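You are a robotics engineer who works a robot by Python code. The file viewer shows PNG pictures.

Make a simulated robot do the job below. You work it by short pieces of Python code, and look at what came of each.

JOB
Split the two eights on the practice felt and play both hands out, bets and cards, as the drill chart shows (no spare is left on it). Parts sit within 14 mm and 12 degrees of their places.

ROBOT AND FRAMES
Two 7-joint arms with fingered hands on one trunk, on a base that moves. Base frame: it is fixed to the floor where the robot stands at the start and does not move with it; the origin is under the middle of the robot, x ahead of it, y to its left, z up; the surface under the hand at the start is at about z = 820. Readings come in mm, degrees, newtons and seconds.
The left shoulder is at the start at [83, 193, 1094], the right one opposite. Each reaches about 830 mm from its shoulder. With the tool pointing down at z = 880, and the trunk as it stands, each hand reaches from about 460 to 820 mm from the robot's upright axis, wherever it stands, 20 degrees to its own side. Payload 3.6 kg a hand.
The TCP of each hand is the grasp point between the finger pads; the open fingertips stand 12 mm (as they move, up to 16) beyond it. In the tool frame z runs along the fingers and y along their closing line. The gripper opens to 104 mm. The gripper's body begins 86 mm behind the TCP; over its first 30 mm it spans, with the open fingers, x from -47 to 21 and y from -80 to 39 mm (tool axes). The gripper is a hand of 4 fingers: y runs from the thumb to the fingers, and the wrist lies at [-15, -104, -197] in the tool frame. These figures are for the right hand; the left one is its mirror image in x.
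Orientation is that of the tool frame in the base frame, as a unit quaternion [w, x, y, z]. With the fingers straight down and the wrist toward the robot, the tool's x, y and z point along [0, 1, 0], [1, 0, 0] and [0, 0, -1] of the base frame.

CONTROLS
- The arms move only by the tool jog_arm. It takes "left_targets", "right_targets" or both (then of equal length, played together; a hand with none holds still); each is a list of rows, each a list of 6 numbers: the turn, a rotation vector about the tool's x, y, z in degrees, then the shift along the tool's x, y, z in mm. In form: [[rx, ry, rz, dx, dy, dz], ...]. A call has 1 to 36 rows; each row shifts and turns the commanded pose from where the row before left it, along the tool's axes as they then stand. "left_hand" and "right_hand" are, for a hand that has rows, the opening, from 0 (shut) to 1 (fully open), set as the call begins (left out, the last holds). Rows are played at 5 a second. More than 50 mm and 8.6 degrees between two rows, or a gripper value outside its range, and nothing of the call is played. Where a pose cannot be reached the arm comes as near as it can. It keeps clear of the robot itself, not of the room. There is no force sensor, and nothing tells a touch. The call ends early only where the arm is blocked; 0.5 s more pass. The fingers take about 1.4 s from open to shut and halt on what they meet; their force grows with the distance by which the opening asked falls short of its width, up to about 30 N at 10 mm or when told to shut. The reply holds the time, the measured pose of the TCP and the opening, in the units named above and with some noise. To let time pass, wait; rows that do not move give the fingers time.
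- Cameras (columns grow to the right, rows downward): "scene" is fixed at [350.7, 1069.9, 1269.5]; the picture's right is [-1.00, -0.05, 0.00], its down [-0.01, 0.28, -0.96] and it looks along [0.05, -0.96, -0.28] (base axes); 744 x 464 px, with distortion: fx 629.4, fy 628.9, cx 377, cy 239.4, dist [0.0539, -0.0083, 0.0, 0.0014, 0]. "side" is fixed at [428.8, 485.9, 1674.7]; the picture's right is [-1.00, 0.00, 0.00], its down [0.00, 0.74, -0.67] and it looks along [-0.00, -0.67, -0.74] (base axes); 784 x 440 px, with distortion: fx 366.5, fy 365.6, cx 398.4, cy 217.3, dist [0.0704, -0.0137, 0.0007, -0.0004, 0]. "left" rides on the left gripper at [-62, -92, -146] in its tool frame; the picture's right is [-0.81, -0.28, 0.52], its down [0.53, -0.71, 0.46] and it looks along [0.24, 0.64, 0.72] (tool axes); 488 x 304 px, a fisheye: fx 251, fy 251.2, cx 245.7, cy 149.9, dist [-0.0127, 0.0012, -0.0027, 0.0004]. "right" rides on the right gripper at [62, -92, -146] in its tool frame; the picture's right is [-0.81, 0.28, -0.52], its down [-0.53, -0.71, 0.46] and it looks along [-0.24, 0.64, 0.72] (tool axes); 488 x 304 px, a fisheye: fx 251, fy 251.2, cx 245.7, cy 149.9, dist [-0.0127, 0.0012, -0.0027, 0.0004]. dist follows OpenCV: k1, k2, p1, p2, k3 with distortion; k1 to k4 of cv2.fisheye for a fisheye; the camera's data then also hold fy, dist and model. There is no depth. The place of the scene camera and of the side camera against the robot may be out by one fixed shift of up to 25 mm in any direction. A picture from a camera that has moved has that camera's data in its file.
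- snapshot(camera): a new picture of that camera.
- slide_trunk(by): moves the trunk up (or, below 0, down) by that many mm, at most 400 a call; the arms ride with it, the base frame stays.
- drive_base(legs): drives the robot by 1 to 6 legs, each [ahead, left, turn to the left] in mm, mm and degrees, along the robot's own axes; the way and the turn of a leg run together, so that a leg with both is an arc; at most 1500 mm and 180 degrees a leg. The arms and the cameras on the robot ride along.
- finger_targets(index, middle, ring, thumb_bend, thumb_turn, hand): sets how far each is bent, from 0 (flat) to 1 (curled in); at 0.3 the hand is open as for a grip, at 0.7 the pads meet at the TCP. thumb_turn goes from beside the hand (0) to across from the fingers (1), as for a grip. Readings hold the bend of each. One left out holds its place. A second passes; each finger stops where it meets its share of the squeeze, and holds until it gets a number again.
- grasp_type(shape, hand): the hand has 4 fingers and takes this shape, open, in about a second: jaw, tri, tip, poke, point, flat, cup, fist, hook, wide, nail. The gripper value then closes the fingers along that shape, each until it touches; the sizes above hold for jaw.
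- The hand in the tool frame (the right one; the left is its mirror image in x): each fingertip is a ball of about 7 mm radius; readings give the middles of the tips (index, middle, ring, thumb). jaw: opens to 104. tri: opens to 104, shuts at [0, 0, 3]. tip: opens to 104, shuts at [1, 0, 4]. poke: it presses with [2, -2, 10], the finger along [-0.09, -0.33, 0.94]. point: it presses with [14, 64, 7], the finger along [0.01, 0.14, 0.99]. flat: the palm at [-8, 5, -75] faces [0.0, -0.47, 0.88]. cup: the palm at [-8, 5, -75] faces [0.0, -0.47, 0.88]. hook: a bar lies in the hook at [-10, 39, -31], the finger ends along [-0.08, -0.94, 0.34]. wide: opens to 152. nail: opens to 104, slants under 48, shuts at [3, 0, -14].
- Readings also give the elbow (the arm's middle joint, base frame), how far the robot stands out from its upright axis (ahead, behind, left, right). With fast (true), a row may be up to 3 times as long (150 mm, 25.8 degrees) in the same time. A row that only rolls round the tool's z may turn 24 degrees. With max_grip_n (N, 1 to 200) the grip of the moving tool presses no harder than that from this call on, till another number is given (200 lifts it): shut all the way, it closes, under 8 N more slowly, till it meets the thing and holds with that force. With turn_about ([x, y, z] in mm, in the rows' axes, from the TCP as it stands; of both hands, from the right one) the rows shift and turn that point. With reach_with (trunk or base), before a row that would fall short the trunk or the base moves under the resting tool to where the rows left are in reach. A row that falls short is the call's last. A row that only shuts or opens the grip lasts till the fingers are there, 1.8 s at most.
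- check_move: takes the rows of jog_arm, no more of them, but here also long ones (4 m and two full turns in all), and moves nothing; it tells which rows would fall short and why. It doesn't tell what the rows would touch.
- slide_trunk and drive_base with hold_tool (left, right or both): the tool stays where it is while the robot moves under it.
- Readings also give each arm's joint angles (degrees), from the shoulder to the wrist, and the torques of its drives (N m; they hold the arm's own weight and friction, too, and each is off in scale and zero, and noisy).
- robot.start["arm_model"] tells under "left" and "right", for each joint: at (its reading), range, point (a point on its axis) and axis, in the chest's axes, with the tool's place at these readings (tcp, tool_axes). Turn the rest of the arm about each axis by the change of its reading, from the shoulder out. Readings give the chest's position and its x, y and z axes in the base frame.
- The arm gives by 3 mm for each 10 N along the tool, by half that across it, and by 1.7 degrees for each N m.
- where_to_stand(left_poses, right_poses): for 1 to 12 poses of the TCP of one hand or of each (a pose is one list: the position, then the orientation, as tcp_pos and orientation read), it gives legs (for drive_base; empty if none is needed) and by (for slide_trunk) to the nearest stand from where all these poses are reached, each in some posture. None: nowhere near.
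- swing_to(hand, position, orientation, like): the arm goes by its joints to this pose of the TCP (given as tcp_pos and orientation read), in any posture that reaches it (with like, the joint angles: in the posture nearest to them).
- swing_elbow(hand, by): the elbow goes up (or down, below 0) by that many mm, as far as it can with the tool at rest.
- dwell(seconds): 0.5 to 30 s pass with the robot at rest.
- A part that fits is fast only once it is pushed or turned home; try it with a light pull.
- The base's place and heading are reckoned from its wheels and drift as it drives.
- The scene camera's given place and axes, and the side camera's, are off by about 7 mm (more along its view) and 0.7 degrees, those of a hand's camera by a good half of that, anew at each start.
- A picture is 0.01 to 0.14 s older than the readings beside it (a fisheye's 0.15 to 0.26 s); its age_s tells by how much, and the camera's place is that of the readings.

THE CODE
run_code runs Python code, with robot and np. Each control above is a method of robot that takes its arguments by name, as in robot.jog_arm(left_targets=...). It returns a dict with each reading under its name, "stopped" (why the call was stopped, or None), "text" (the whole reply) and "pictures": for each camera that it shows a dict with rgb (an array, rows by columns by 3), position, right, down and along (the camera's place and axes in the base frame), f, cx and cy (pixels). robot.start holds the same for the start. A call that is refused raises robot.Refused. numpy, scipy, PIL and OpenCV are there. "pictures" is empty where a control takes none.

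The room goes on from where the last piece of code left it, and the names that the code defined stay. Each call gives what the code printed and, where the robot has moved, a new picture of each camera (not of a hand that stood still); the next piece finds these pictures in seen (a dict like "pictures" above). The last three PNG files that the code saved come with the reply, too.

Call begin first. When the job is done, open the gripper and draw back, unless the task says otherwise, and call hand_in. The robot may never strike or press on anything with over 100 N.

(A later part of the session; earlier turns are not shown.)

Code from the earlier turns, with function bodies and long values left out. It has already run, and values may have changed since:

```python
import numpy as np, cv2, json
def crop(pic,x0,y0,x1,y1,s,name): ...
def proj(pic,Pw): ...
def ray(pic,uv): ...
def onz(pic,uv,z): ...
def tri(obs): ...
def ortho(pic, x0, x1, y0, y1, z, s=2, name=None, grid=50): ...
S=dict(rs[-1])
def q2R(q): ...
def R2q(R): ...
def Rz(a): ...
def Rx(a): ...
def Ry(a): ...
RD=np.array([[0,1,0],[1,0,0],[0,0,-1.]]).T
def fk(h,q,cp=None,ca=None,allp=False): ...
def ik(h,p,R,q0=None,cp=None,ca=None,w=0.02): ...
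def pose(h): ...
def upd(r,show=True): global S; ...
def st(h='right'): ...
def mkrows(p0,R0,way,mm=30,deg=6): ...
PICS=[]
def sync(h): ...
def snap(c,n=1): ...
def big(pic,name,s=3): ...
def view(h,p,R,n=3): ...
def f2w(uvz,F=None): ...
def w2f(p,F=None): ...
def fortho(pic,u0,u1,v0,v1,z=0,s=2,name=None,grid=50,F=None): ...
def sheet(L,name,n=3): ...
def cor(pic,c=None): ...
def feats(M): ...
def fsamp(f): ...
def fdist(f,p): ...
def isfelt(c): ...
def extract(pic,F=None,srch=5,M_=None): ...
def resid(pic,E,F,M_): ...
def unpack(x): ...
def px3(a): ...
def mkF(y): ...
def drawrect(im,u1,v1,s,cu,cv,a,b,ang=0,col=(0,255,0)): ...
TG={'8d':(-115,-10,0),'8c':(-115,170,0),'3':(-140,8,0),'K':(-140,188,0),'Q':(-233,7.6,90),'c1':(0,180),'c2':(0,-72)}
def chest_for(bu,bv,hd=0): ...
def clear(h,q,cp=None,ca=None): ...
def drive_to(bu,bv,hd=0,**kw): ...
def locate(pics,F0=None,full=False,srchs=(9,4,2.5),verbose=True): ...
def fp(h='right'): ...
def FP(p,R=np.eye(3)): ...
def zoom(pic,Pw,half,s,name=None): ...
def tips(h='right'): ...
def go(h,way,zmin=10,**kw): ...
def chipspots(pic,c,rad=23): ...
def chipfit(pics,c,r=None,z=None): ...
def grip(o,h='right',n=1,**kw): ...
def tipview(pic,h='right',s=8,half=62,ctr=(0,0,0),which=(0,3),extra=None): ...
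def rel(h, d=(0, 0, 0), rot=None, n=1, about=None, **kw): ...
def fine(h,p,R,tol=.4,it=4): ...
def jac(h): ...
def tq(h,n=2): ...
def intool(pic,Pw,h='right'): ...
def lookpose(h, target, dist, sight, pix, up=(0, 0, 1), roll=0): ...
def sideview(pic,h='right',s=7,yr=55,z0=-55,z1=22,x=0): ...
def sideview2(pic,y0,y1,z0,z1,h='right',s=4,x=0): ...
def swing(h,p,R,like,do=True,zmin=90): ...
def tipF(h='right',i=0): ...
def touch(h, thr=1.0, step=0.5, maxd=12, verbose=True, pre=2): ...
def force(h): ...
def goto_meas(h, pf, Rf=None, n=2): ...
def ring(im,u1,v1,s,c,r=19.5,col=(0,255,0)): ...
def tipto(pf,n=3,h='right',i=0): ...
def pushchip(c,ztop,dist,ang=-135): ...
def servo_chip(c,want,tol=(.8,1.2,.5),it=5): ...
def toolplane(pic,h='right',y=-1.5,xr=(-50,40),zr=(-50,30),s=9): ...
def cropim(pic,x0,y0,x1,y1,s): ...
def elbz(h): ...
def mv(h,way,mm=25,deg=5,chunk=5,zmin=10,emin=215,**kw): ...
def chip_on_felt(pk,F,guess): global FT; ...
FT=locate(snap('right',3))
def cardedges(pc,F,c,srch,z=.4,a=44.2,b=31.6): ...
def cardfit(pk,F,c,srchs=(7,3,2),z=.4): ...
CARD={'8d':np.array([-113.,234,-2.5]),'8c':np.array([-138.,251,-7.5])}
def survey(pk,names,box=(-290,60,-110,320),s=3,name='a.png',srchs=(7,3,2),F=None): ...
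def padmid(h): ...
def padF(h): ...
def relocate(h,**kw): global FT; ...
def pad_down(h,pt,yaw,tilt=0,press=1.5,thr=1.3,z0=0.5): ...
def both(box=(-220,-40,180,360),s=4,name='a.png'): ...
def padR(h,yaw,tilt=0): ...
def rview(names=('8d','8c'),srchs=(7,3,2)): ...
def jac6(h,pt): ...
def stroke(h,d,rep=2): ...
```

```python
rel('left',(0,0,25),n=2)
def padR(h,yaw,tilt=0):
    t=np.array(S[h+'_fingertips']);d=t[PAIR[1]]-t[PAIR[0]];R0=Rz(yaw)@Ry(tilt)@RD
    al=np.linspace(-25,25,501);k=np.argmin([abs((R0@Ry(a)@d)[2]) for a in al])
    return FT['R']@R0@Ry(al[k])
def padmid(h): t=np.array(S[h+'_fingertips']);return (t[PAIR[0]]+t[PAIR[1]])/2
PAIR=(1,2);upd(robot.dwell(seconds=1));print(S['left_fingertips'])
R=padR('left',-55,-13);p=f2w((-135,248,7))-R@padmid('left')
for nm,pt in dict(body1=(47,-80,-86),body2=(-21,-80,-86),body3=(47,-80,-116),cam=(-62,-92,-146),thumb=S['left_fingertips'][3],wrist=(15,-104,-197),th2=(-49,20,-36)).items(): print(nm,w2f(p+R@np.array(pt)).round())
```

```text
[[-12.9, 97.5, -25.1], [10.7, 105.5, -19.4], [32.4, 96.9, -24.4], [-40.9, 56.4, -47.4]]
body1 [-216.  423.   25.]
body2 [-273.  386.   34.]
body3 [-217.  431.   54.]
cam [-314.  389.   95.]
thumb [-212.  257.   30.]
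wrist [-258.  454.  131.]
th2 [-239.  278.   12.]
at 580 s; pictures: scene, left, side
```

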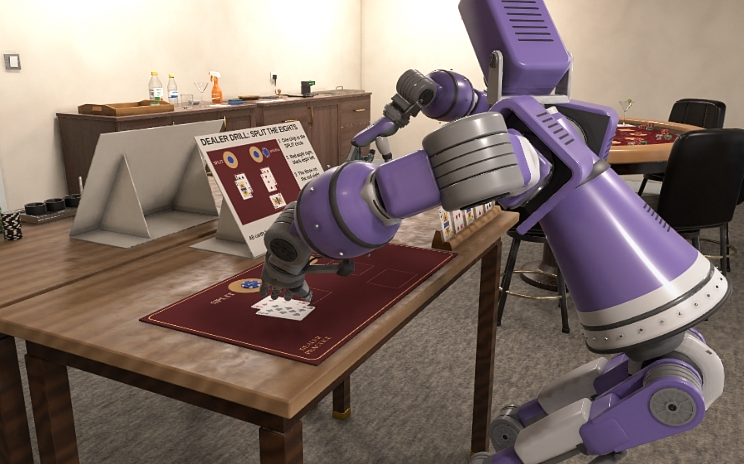

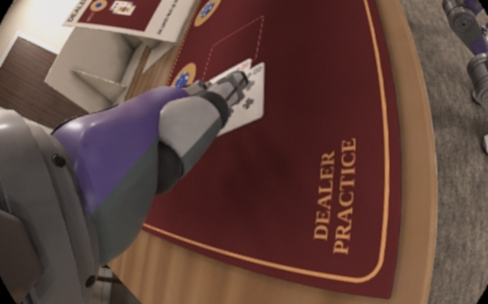

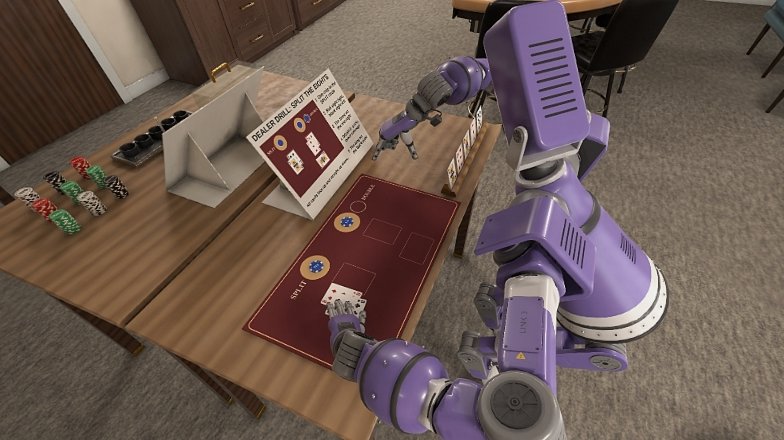

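```python
pad_down('left',(-130,250),-55,tilt=-13,press=2.5,thr=1.2,z0=-1)
print(rview())
rel('left',(0,12,0),n=4);upd(robot.dwell(seconds=.5));print('F',force('left'),tips('left')[:3].round(1).tolist())
both();print(rview())
```

```text
left err [ 2.2 -1.5  2.1] [-0.1  0.1 -0.1] q [79.9, 99.4, -72.1, 104.0, 149.5, -49.6, -82.2] elb [-513.  455.  290.]
locate: shift [-0.75 -1.46  0.67 -0.05  0.    0.  ] n [100] med 0.06
locate: shift [-1.02 -0.34 -0.07 -0.09  0.    0.  ] n [78] med 0.06
tips [[-160.4, 235.6, 17.8], [-136.2, 240.5, 11.0], [-123.1, 260.5, 10.9], [-206.9, 259.0, 33.8]]
[(-34.2, -33.5, 0.1), (-34.7, -33.5, -0.1), (-35.2, -35.0, 0.5), (-35.7, -35.0, 0.3), (-36.2, -36.2, 1.0), (-36.7, -35.5, 1.1), (-37.2, -37.2, 2.0)]
F 5.1 tips [[-161.1, 237.6, 11.1], [-137.3, 241.0, 3.8], [-122.4, 262.0, 4.6], [-207.7, 261.2, 26.6]] [[-12.9, 97.5, -25.1], [9.6, 106.4, -18.5]] [0.0, 0.0, 0.0, 0.7, 0.0]
{'8d': ([-114.3, 233.8, 3.2], [28, 6, 8, 40]), '8c': ([-137.4, 252.0, 8.2], [12, 28, 4, 8])}
F 3.9 [[-160.4, 247.9, 11.6], [-136.2, 251.3, 5.4], [-121.5, 272.5, 4.8]]
{'8d': ([-114.3, 233.8, 3.2], [28, 6, 8, 40]), '8c': ([-137.4, 252.1, 8.2], [12, 28, 5, 7])}
at 600 s; pictures: scene, left, side, a.png
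```

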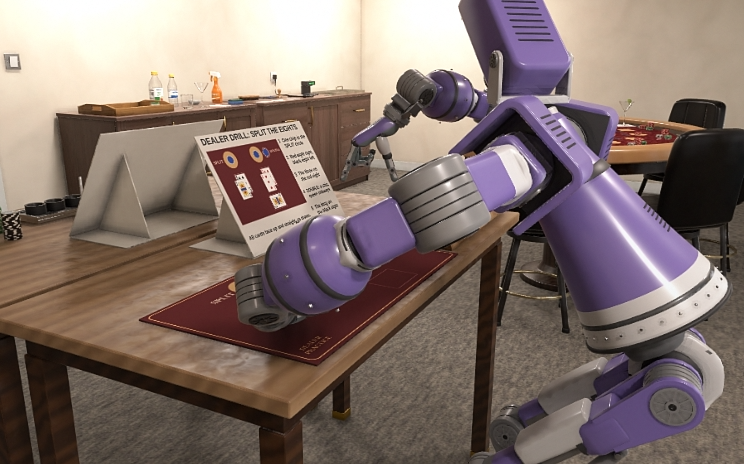

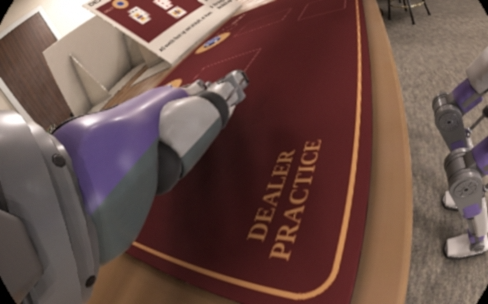

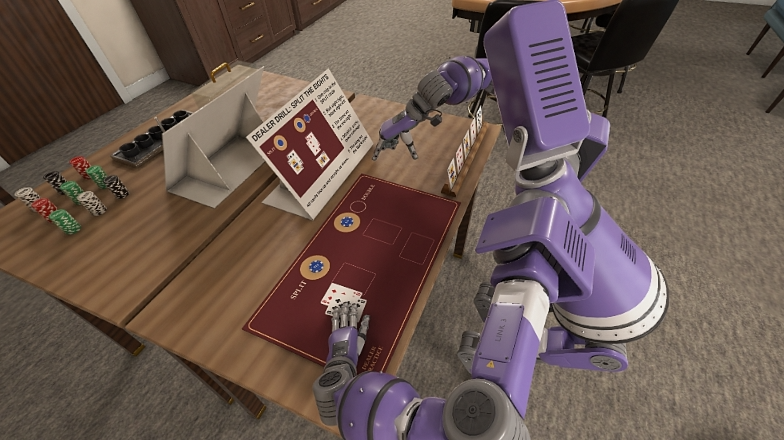

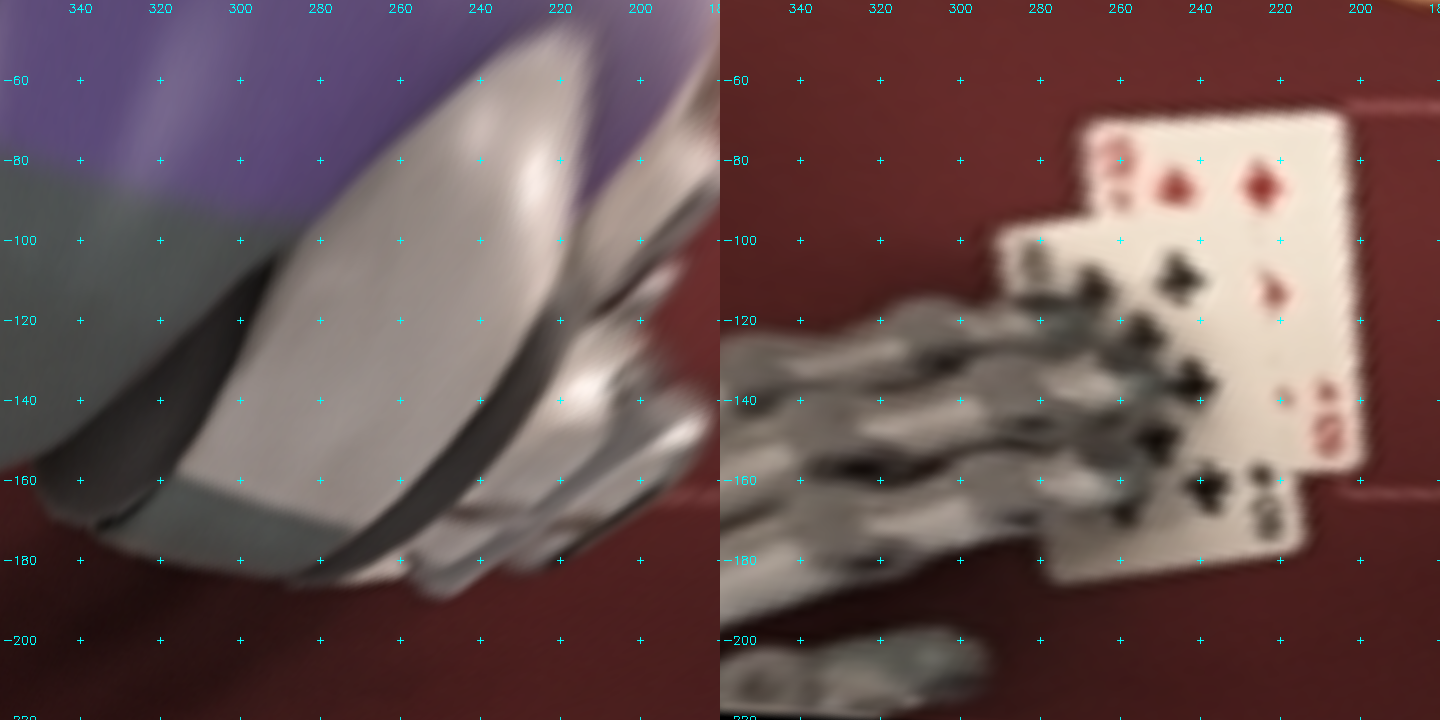

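```python
rel('left',(0,0,30),n=3);PAIR=(0,1)
pad_down('left',(-133,210),-60,press=2.5,thr=1.2,z0=-1)
print(rview())
for i in range(2):
    rel('left',(-1,8,0),n=4);upd(robot.dwell(seconds=.5));print('F',force('left'),tips('left')[:2].round(1).tolist(),rview(srchs=(10,3,2)))
both();
```

```text
left err [ 2.2 -1.3  1.6] [ 0.  -0.2  0.2] q [75.1, 100.9, -58.3, 119.1, 115.3, -40.4, -57.3] elb [-511.  451.  303.]
locate: shift [ 1.36  0.7  -0.01  0.23  0.    0.  ] n [77] med 0.08
locate: shift [-0.4   0.06 -1.33 -0.09  0.    0.  ] n [65] med 0.07
tips [[-145.5, 209.5, 12.0], [-119.7, 214.2, 9.1], [-106.1, 230.7, 18.0], [-193.0, 229.5, 29.5]]
[(-13.9, -13.8, 0.1), (-14.4, -14.0, -0.0), (-14.9, -14.1, 0.3), (-15.4, -14.3, 0.7), (-15.9, -14.8, 1.5)]
F 2.8 tips [[-144.4, 211.8, 8.0], [-120.0, 213.7, 6.2], [-106.2, 230.8, 13.9], [-193.2, 230.0, 24.8]] [[-10.8, 96.2, -25.0], [10.7, 106.7, -19.6]] [0.0, 0.0, 0.0, 0.7, 0.0]
{'8d': ([-114.2, 233.7, 3.2], [28, 6, 8, 40]), '8c': ([-136.8, 251.4, 7.2], [6, 14, 4, 7])}
F 3.4 [[-145.7, 218.4, 6.8], [-121.0, 221.4, 5.9]] {'8d': ([-114.3, 233.8, 3.2], [28, 7, 8, 40]), '8c': ([-136.9, 252.7, 6.6], [9, 17, 5, 7])}
F 3.0 [[-144.6, 225.2, 7.5], [-119.9, 228.5, 5.6]] {'8d': ([-114.3, 233.8, 3.2], [28, 9, 8, 40]), '8c': ([-139.2, 259.3, 10.8], [11, 19, 7, 5])}
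at 618 s; pictures: scene, left, side, a.png
```

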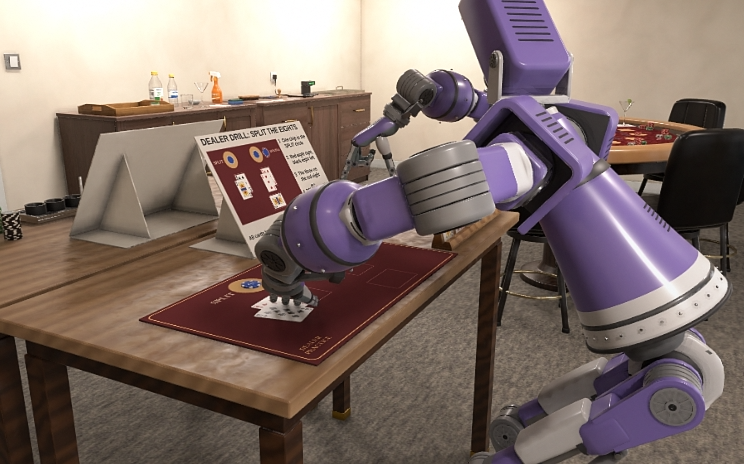

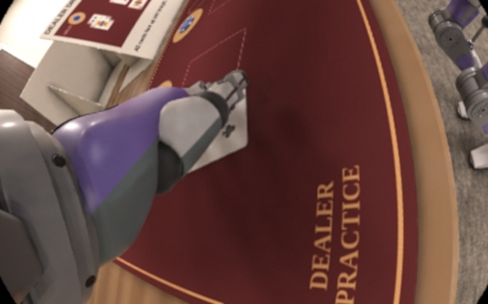

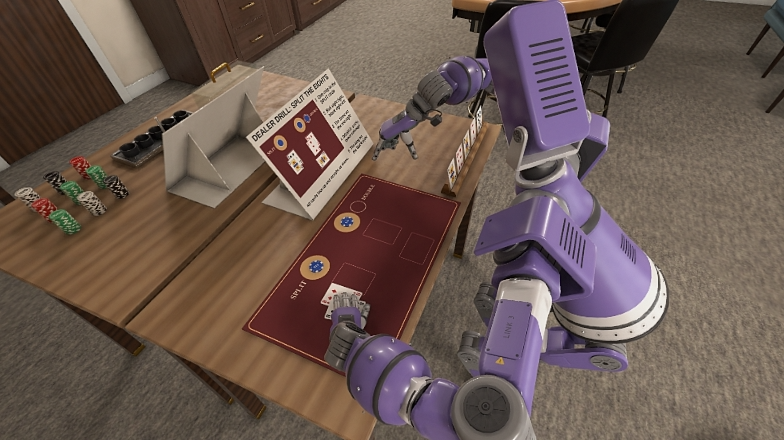

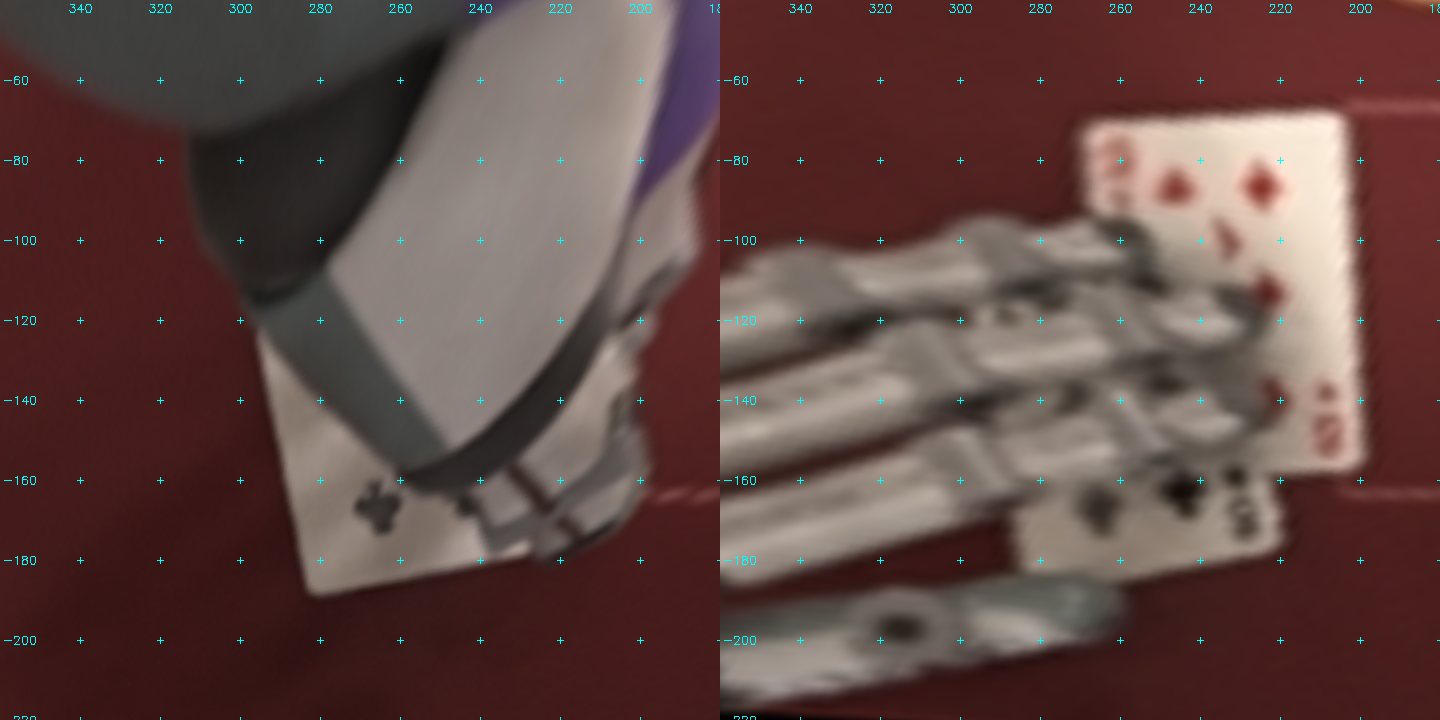

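```python
def pushrows(h,d,names,pred,step=12,rot=0,about=None,n_per=4):
    d=np.array(d,float);n=max(1,int(np.ceil(np.linalg.norm(d)/step)))
    for i in range(n):
        rel(h,np.r_[d[:2]/n,0],Rz(rot/n) if rot else None,n=n_per,about=padF(h) if rot else None);upd(robot.dwell(seconds=.5))
        CARD[pred]=CARD[pred]+np.r_[d[:2]/n,rot/n]
        o=rview(names,srchs=(8,3,2));print('F',force(h),tips(h)[list(PAIR)].round(1).tolist(),o)
pushrows('left',(-2,50),('8d','8c'),'8c',step=10)
both(box=(-220,-40,190,370));
```

```text
F 4.9 [[-146.0, 234.2, 8.2], [-121.0, 238.5, 4.7]] {'8d': ([-114.2, 233.8, 3.1], [28, 12, 8, 40]), '8c': ([-140.0, 264.7, 11.7], [9, 7, 6, 8])}
F 2.9 [[-149.1, 242.7, 7.8], [-123.2, 244.7, 7.0]] {'8d': ([-114.2, 233.9, 3.2], [28, 12, 8, 40]), '8c': ([-143.8, 269.4, 20.7], [2, 27, 8, 5])}
F 4.5 [[-147.3, 253.8, 8.3], [-122.1, 256.2, 7.8]] {'8d': ([-114.3, 234.0, 3.2], [28, 12, 9, 40]), '8c': ([-144.1, 269.7, 20.9], [7, 28, 11, 6])}
F 4.0 [[-147.0, 259.7, 8.5], [-122.0, 261.7, 7.7]] {'8d': ([-114.2, 234.0, 3.2], [28, 12, 9, 40]), '8c': ([-144.0, 269.6, 20.9], [10, 28, 17, 6])}
F 5.0 [[-146.5, 266.7, 6.8], [-120.9, 268.2, 6.0]] {'8d': ([-114.2, 234.1, 3.2], [28, 12, 10, 40]), '8c': ([-144.1, 269.9, 21.2], [13, 28, 14, 6])}
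F 5.6 [[-147.7, 275.8, 7.5], [-122.8, 279.6, 7.1]] {'8d': ([-114.2, 234.2, 3.1], [28, 12, 7, 40]), '8c': ([-144.2, 269.7, 20.8], [16, 28, 14, 5])}
at 629 s; pictures: scene, left, side, a.png
```

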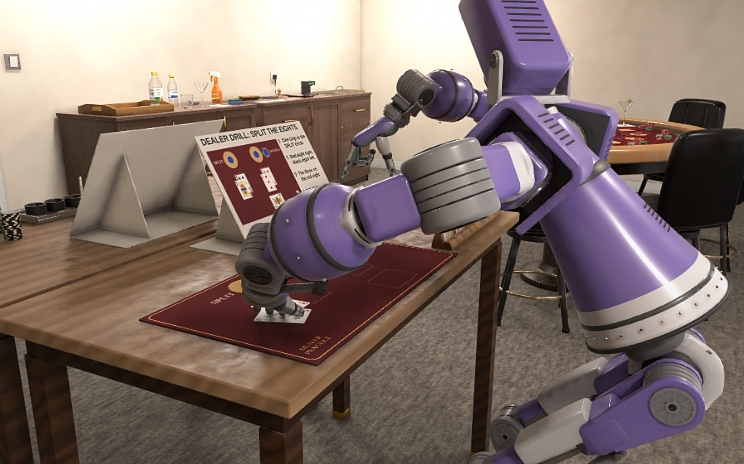

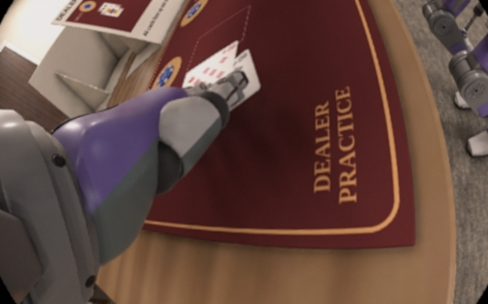

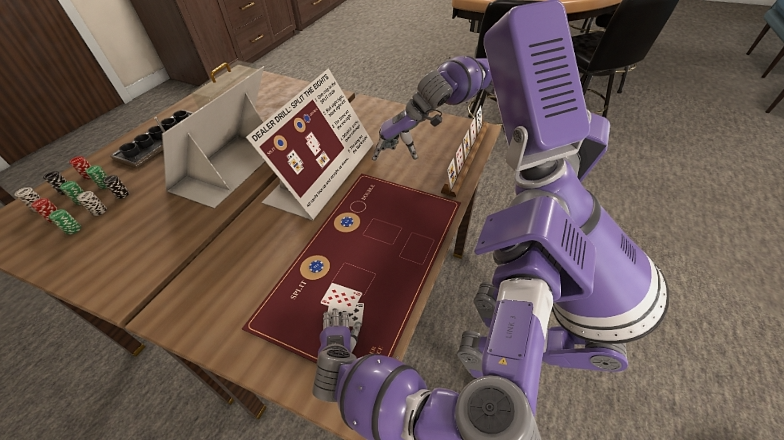

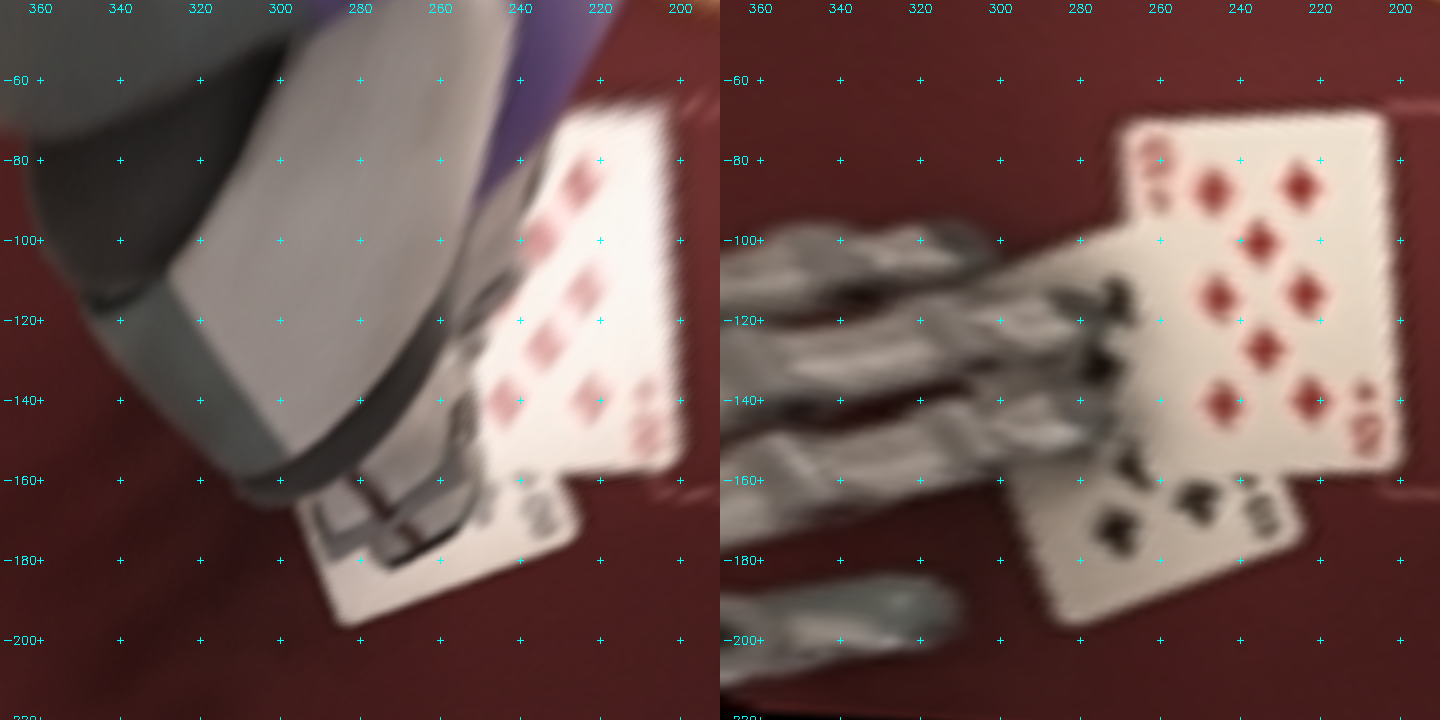

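```python
rel('left',(0,0,60),n=4)
upd(robot.grasp_type(shape='tri',hand='left'));upd(robot.dwell(seconds=.5))
grip(0.0,'left',n=8,max_grip_n=12);upd(robot.dwell(seconds=1));print(S['left_fingertips'],S['left_bend'])
mv('left',FP((-120,310,60),Rz(-87)@Ry(15)))
print(rview(srchs=(4,2,2)),S['left_fingertips'])
pk=snap('left',3);survey(pk,['8d','8c'],box=(-220,-40,180,360),s=5,srchs=(4,2,2));
```

```text
grip 0.0 0.0 [0.71, 0.71, 1.0, 0.71, 1.0] [-9.0, 2.6, 4.1] [0.0, -3.8, 1.9]
[[-9.0, 2.6, 4.1], [8.8, 2.6, 3.2], [25.7, -3.7, -64.4], [0.0, -3.8, 1.9]] [0.71, 0.71, 1.0, 0.71, 1.0]
left err [ 4.  -3.1  0.8] [-0.3 -0.2 -0. ] q [92.4, 69.9, -48.5, 93.8, 100.9, -93.5, -64.8] elb [-380.  427.  220.]
{'8d': ([-114.1, 234.3, 3.1], [28, 12, 7, 40]), '8c': ([-144.3, 270.2, 21.1], [24, 28, 40, 5])} [[-9.0, 2.6, 4.1], [8.8, 2.6, 3.2], [25.7, -3.7, -64.4], [0.0, -3.8, 1.9]]
locate: shift [-0.35 -0.16  0.99  0.08  0.21 -0.02] n [147] med 0.05
8d [-114.4  234.2    2.8] [0, 13, 0, 32] off target [  0.6 244.2   2.8]
8c [-144.4  270.5   20.8] [8, 28, 40, 7] off target [-29.4 100.5  20.8]
at 641 s; pictures: scene, left, side, a.png
```

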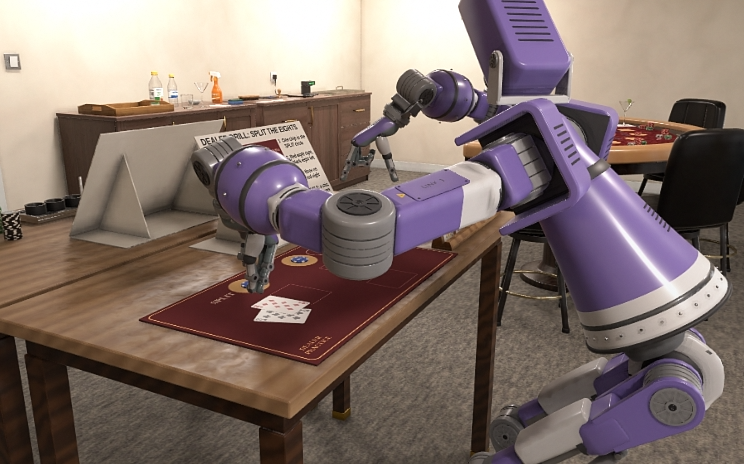

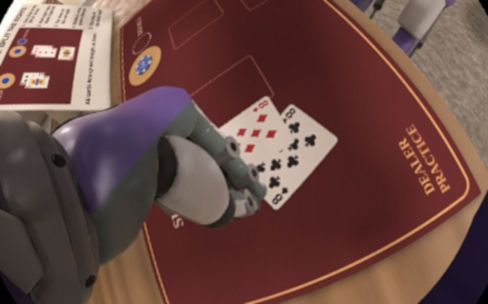

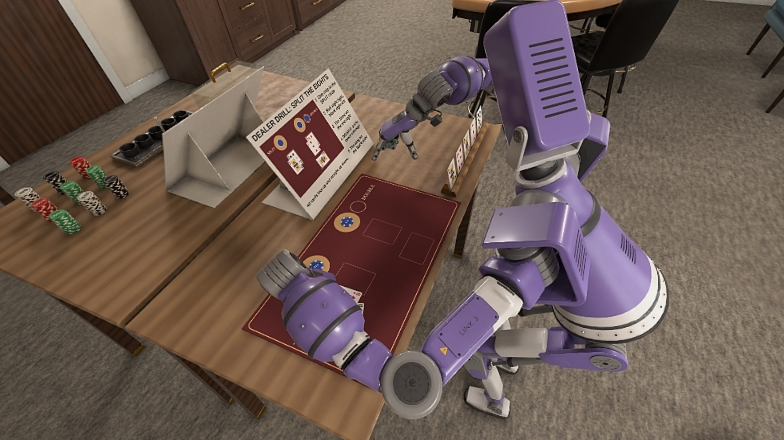

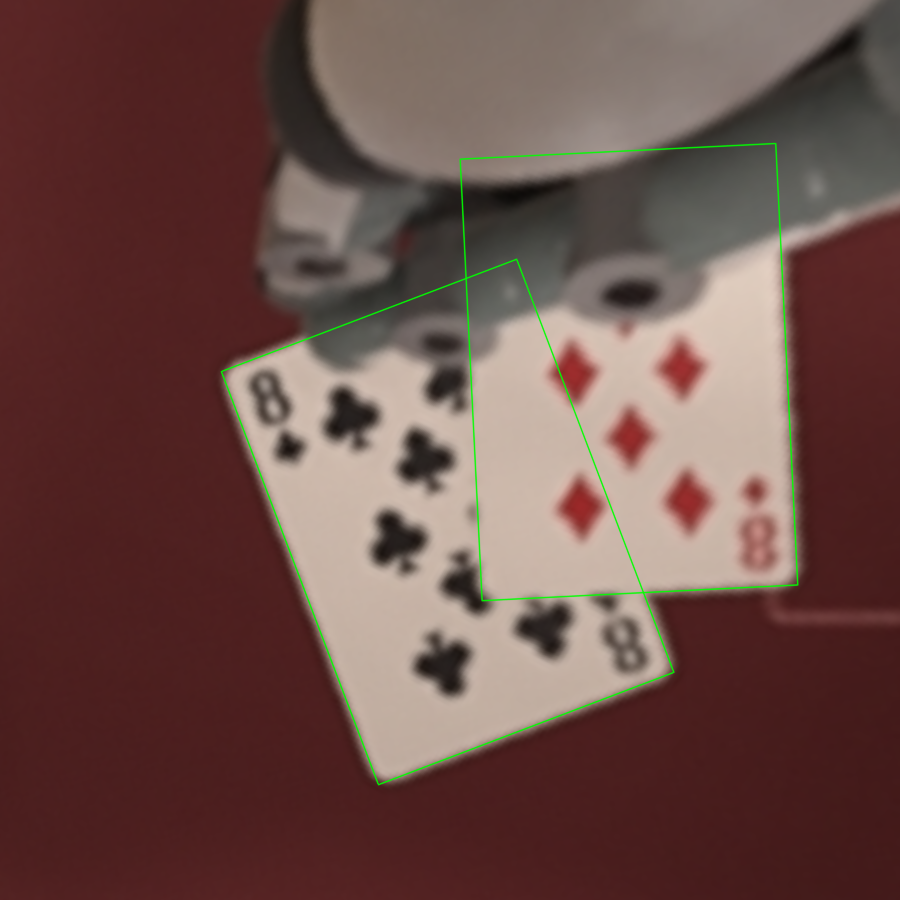

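```python
NP=np.array([0,11,12.])
def padmid(h): return NP
def nailR(yaw,tilt=15,roll=0): return FT['R']@Rz(yaw)@Ry(tilt)@Rx(roll)@RD
def nail_down(h,pt,yaw,tilt=15,roll=0,press=2.0,thr=1.2,z0=0,hover=25,emin=150):
    R=nailR(yaw,tilt,roll);mv(h,(f2w((pt[0],pt[1],hover))-R@NP,R),zmin=5,emin=emin);pk=relocate(h,verbose=False)
    rel(h,np.array([pt[0],pt[1],12])-padF(h),(FT['R'].T@nailR(yaw,tilt,roll))@fp(h)[1].T,n=3);pk=relocate(h,verbose=False)
    rel(h,np.array([pt[0],pt[1],z0+4.5])-padF(h),n=3)
    touch(h,thr,maxd=10,verbose=False);z=padF(h)[2];rel(h,(0,0,-press));upd(robot.dwell(seconds=.5));print('contact z',z.round(1),'F',force(h),'nails',padF(h).round(1),S[h+'_fingertips'][:2])
def pushrows(h,d,names,pred,step=12,rot=0,n_per=4,stop=6):
    d=np.array(d,float);n=max(1,int(np.ceil(np.linalg.norm(d)/step)))
    for i in range(n):
        rel(h,np.r_[d[:2]/n,0],Rz(rot/n) if rot else None,n=n_per,about=padF(h) if rot else None);upd(robot.dwell(seconds=.5))
        old=CARD[pred].copy();CARD[pred]=old+np.r_[d[:2]/n,rot/n]*(.5 if i==0 else 1)
        o=rview(names,srchs=(9,3,2));print('F',force(h),padF(h).round(1),o)
        if i>0 and np.linalg.norm(CARD[pred][:2]-old[:2]-d[:2]/n)>stop: print('card not following');break
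nail_down('left',(-116,273),-88,z0=.5)
pushrows('left',(0,-30),('8d','8c'),'8d',step=10)
both(box=(-220,-40,140,320));
```

```text
left err [ 2.7 -1.2 -0.1] [-0.2 -0.2  0. ] q [90.4, 67.5, -49.6, 96.6, 98.8, -90.5, -62.1] elb [-369.  421.  207.]
contact z -1.8 F 4.8 nails [-113.4  272.2   -2.2] [[-8.9, 0.5, 3.4], [8.8, 2.6, 3.2]]
F 4.9 [-115.7  263.4   -2.2] {'8d': ([-114.0, 234.0, 2.8], [28, 12, 0, 40]), '8c': ([-144.0, 270.0, 21.0], [0, 28, 40, 5])}
F 4.3 [-115.7  253.1   -3.3] {'8d': ([-112.9, 227.0, 7.9], [27, 18, 0, 40]), '8c': ([-145.0, 270.4, 21.0], [1, 28, 39, 1])}
F 4.4 [-115.1  243.1   -2.9] {'8d': ([-111.1, 217.1, 13.1], [28, 25, 0, 40]), '8c': ([-143.9, 269.8, 21.0], [3, 28, 40, 5])}
at 658 s; pictures: scene, left, side, a.png
```

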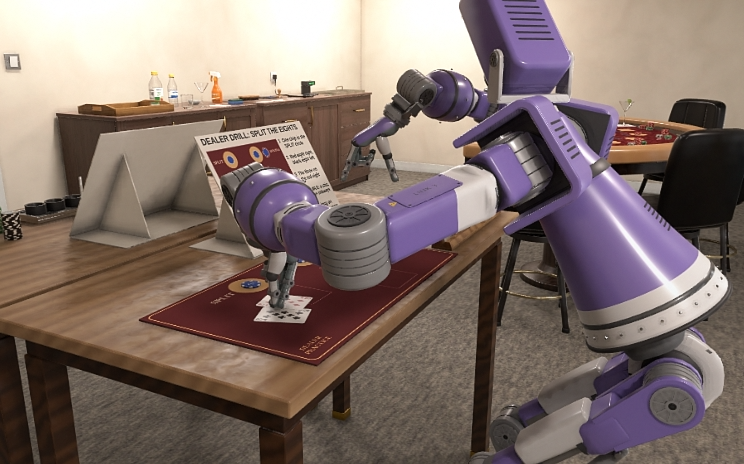

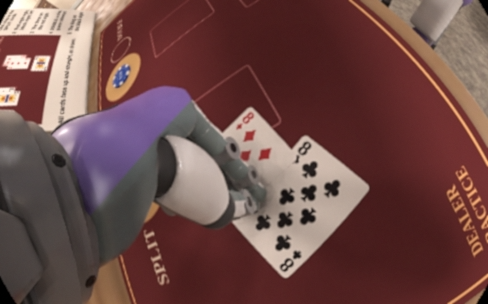

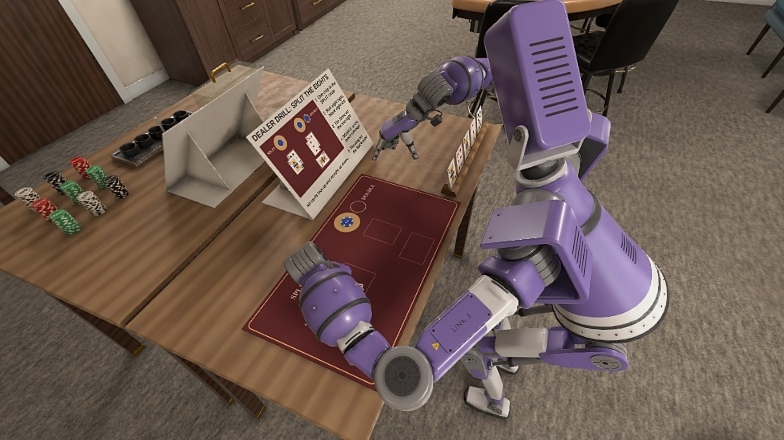

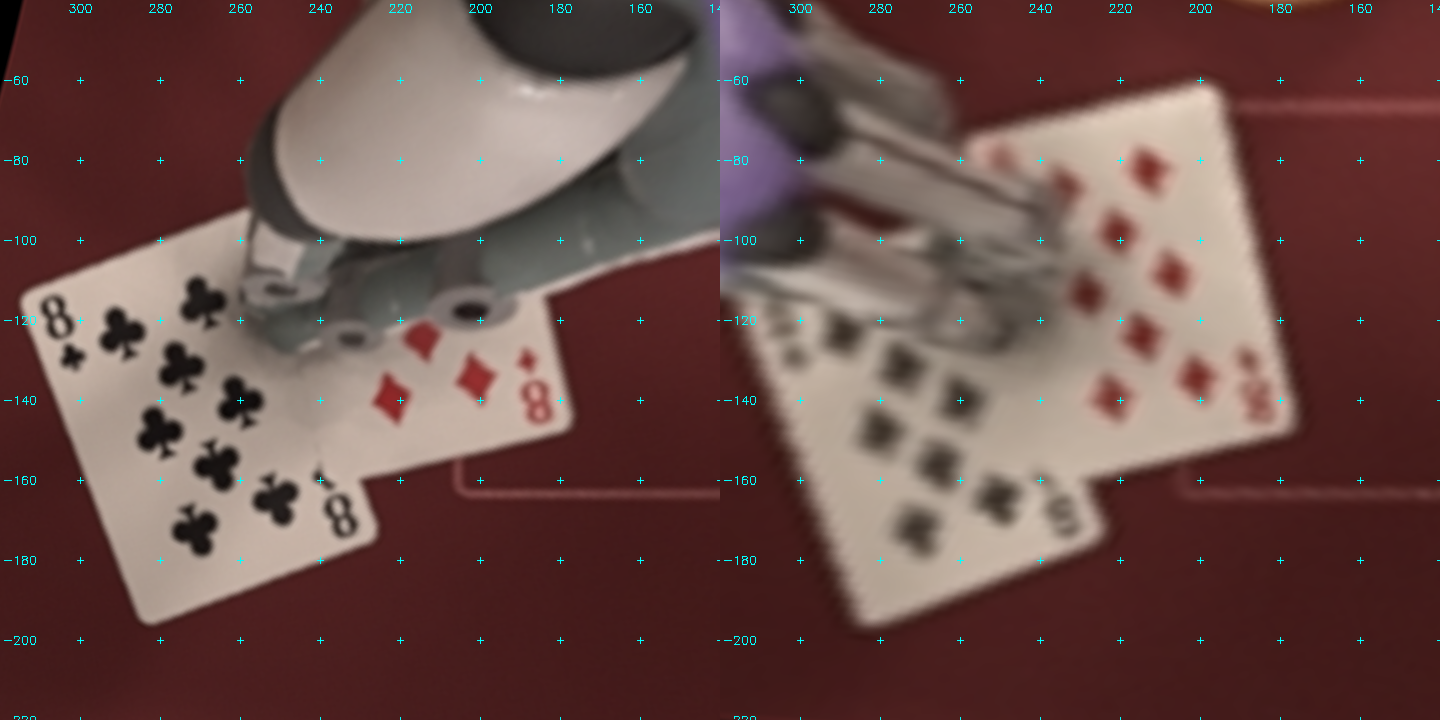

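```python
rel('left',(0,4,0));rel('left',(0,0,30),n=3)
upd(robot.grasp_type(shape='tip',hand='left'));upd(robot.dwell(seconds=.5))
grip(0.0,'left',n=8,max_grip_n=10);upd(robot.dwell(seconds=1));print(S['left_fingertips'],S['left_bend'])
NP=np.array([-1.5,8.5,14.])
WATCH={'left':'right','right':'left'}
def watch(cam,name,srchs=(8,3,2)):
    pk=snap(cam,2);F=locate(pk,full=True,verbose=False,srchs=(5,2.5));c,n=cardfit(pk,F,CARD[name],srchs);PICS.pop();return c,n
def edge_frame(c,side):
    # side: direction of the push in the card's frame, degrees (0 = toward its top, -90 = toward its right)
    a=np.radians(c[2]+side);n=np.array([np.cos(a),np.sin(a)]);return n,np.array([-n[1],n[0]]),(44.2 if side%180==0 else 31.6)
def steer(h,name,side,goal,step=10,maxn=30,c2=900.,bias=0.,L=45.,cam=None,stop_at=0.,emax=16):
    cam=cam or WATCH[h];ng,tg,d=edge_frame(np.array(goal,float),side);lost=0
    for it in range(maxn):
        c=CARD[name];n,t,d=edge_frame(c,side);rem=(np.array(goal[:2])-c[:2])@ng-stop_at;y=(c[:2]-np.array(goal[:2]))@tg
        if rem<0.8: break
        s=min(step,rem);th=c[2]-goal[2]
        thd=np.clip(-np.degrees(np.arctan(y/min(L,max(rem*.6,20))))*np.clip((rem-s-5)/25,0,1),-24,24)
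        kap=np.radians(thd-th)/max(min(20,rem),s,8);e=np.clip(-kap*c2,-emax,emax);kap=-e/c2
        p=padF(h)[:2];e0=(p-c[:2])@t-bias;gap=-((p-c[:2])@n)-d
        if abs(e-e0)>4.5:
            back=max(0,2.5-gap);rel(h,np.r_[-back*n,0]);rel(h,np.r_[(e-e0)*t,0],n=2);p=padF(h)[:2]
        c1=np.r_[c[:2]+s*edge_frame(c+[0,0,np.degrees(kap*s)/2],side)[0],c[2]+np.degrees(kap*s)];n1,t1,_=edge_frame(c1,side)
        rel(h,np.r_[c1[:2]-d*n1+(e+bias)*t1-p,0],n=max(2,int(s/3)));upd(robot.dwell(seconds=.5))
        CARD[name]=c1;cn,cnt=watch(cam,name);CARD[name]=cn;n,t,_=edge_frame(cn,side);p=padF(h)[:2];gap=-((p-cn[:2])@n)-d
        print(it,'card',cn.round(1),cnt,'pred',c1.round(1),'e %.1f was %.1f now %.1f gap %.1f'%(e,e0,(p-cn[:2])@t-bias,gap),'F',force(h),'z',padF(h)[2].round(1))
        if gap<-4.5 or sum(cnt)<25: print('lost the edge or the view');return False
    return True
def contact_pt(name,side,e=0,back=6):
    c=CARD[name];n,t,d=edge_frame(c,side);return c[:2]-(d+back)*n+e*t
print(rview(srchs=(4,2,2)))
nail_down('left',contact_pt('8d',-90,e=9),-88,z0=0,press=1.5)
steer('left','8d',-90,TG['8d'],maxn=6)
```

```text
grip 0.0 0.0 [0.7, 0.98, 1.0, 0.7, 1.0] [-1.8, 3.8, 4.0] [2.3, -5.9, 3.9]
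[[-5.0, 3.3, 4.4], [8.7, -1.6, -58.3], [24.5, -5.3, -64.9], [2.1, -5.1, 2.8]] [0.7, 1.0, 1.0, 0.7, 1.0]
{'8d': ([-111.1, 217.0, 13.2], [28, 25, 2, 40]), '8c': ([-144.2, 269.9, 20.9], [15, 28, 39, 5])}
left err [ 3.8 -2.   0.9] [ 0.2  0.1 -0.1] q [91.6, 64.3, -50.5, 97.1, 97.1, -90.9, -58.7] elb [-355.  415.  205.]
contact z -3.1 F 4.5 nails [-113.7  253.2   -3.3] [[-2.1, 2.1, 3.4], [9.5, -3.7, -46.9]]
0 card [-109.1  206.2   12.1] [22, 28, 14, 40] pred [-109.6  207.1    4.1] e 14.2 was 5.7 now 19.6 gap 0.1 F 0.0 z -3.1
1 card [-108.3  194.2    7.6] [23, 28, 30, 40] pred [-107.8  196.2    2.3] e 15.4 was 19.6 now 17.9 gap 1.5 F -1.1 z -3.2
2 card [-107.4  182.2    4.1] [23, 28, 28, 40] pred [-107.6  184.2   -0.4] e 12.7 was 17.9 now 14.5 gap -1.0 F 2.0 z -4.5
3 card [-107.6  171.7    1.6] [23, 28, 27, 40] pred [-107.3  172.2   -2.7] e 10.7 was 14.5 now 13.3 gap 0.8 F 1.3 z -3.8
4 card [-107.2  160.2   -0.8] [24, 28, 26, 40] pred [-107.8  161.7   -3.9] e 8.6 was 13.3 now 10.8 gap 0.8 F -1.2 z -4.6
5 card [-108.1  149.6   -3. ] [24, 28, 26, 40] pred [-107.8  150.3   -5.3] e 7.1 was 10.8 now 7.3 gap -0.2 F -1.4 z -2.9
at 705 s; pictures: scene, left, side
```

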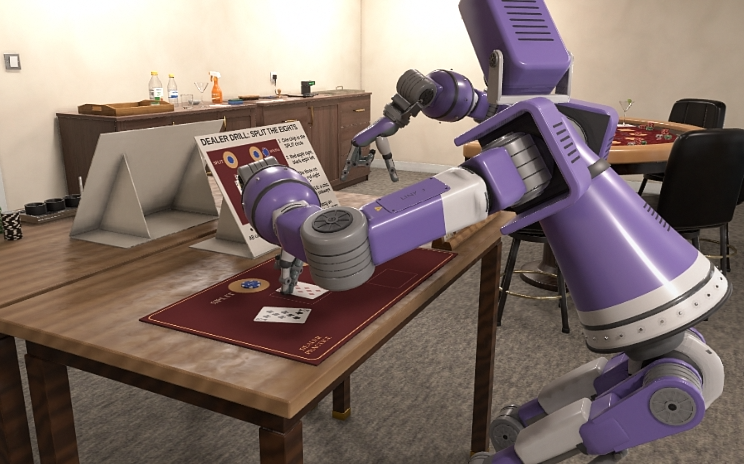

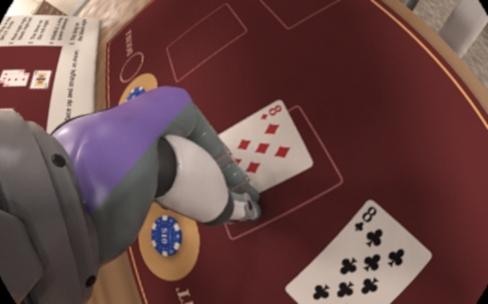

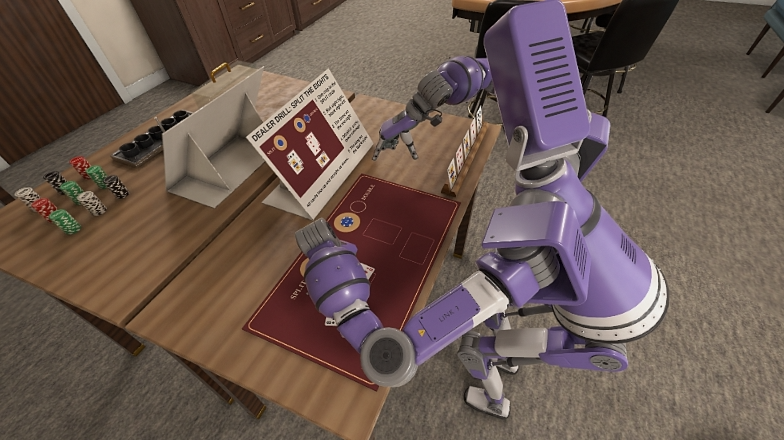

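```python
steer('left','8d',-90,TG['8d'],step=13,c2=2800,emax=22,L=60,maxn=7)
```

```text
0 card [-108.1  149.4   -2.9] [16, 28, 22, 40] pred [-109.1  136.6   -5.3] e 8.7 was 7.3 now 9.7 gap -13.9 F 1.3 z -3.2
lost the edge or the view
at 709 s; pictures: scene, left, side
```

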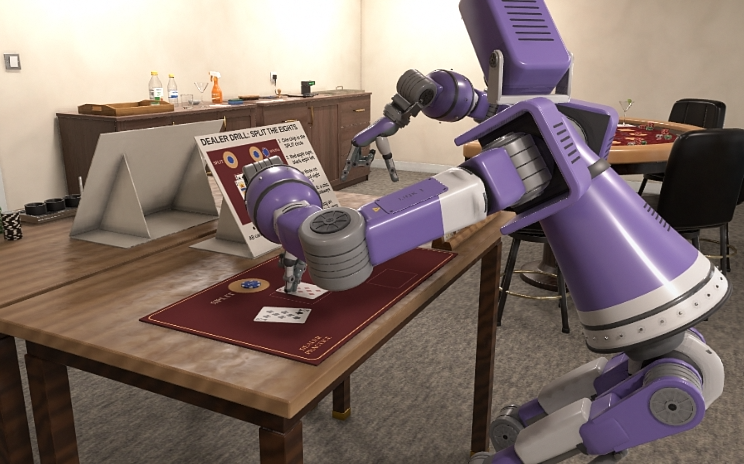

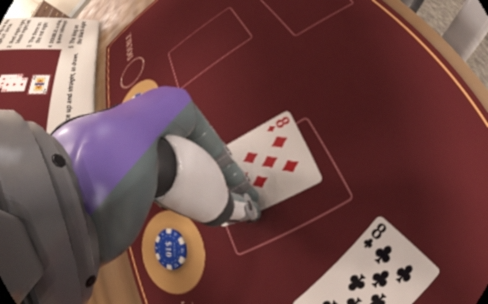

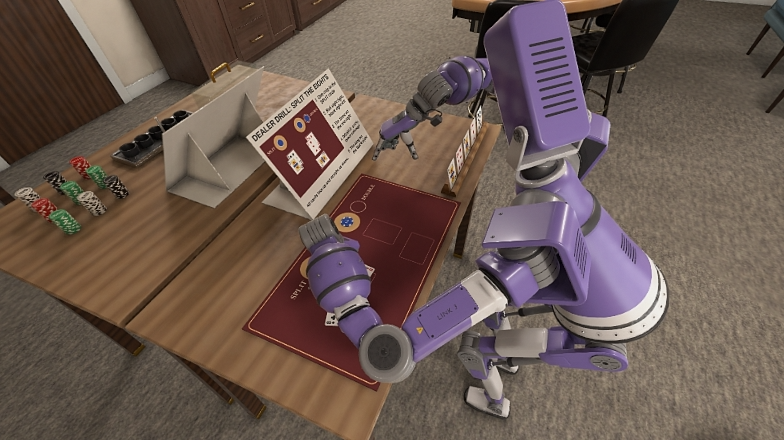

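```python
def reseat(h,name,side,yaw,e=0,press=3.0,z0=-1.5,tilt=15):
    rel(h,(0,0,14),n=2);nail_down(h,contact_pt(name,side,e=e),yaw,z0=z0,press=press,hover=14,tilt=tilt)
reseat('left','8d',-90,-90,e=8)
steer('left','8d',-90,TG['8d'],step=13,c2=2800,emax=22,L=60,maxn=7)
```

```text
left err [ 2.2 -0.  -0.8] [-0.3 -0.   0.1] q [92.9, 56.1, -53.0, 99.6, 93.0, -89.4, -51.2] elb [-324.  387.  185.]
contact z -7.8 F 8.7 nails [-98.5 187.   -7.9] [[-3.2, -3.5, 0.5], [9.3, -1.9, -57.5]]
0 card [-105.   141.2    0.2] [23, 28, 21, 40] pred [-109.1  136.5   -5.3] e 8.9 was 7.7 now 7.7 gap -6.0 F 8.9 z -6.3
lost the edge or the view
at 732 s; pictures: scene, left, side
```

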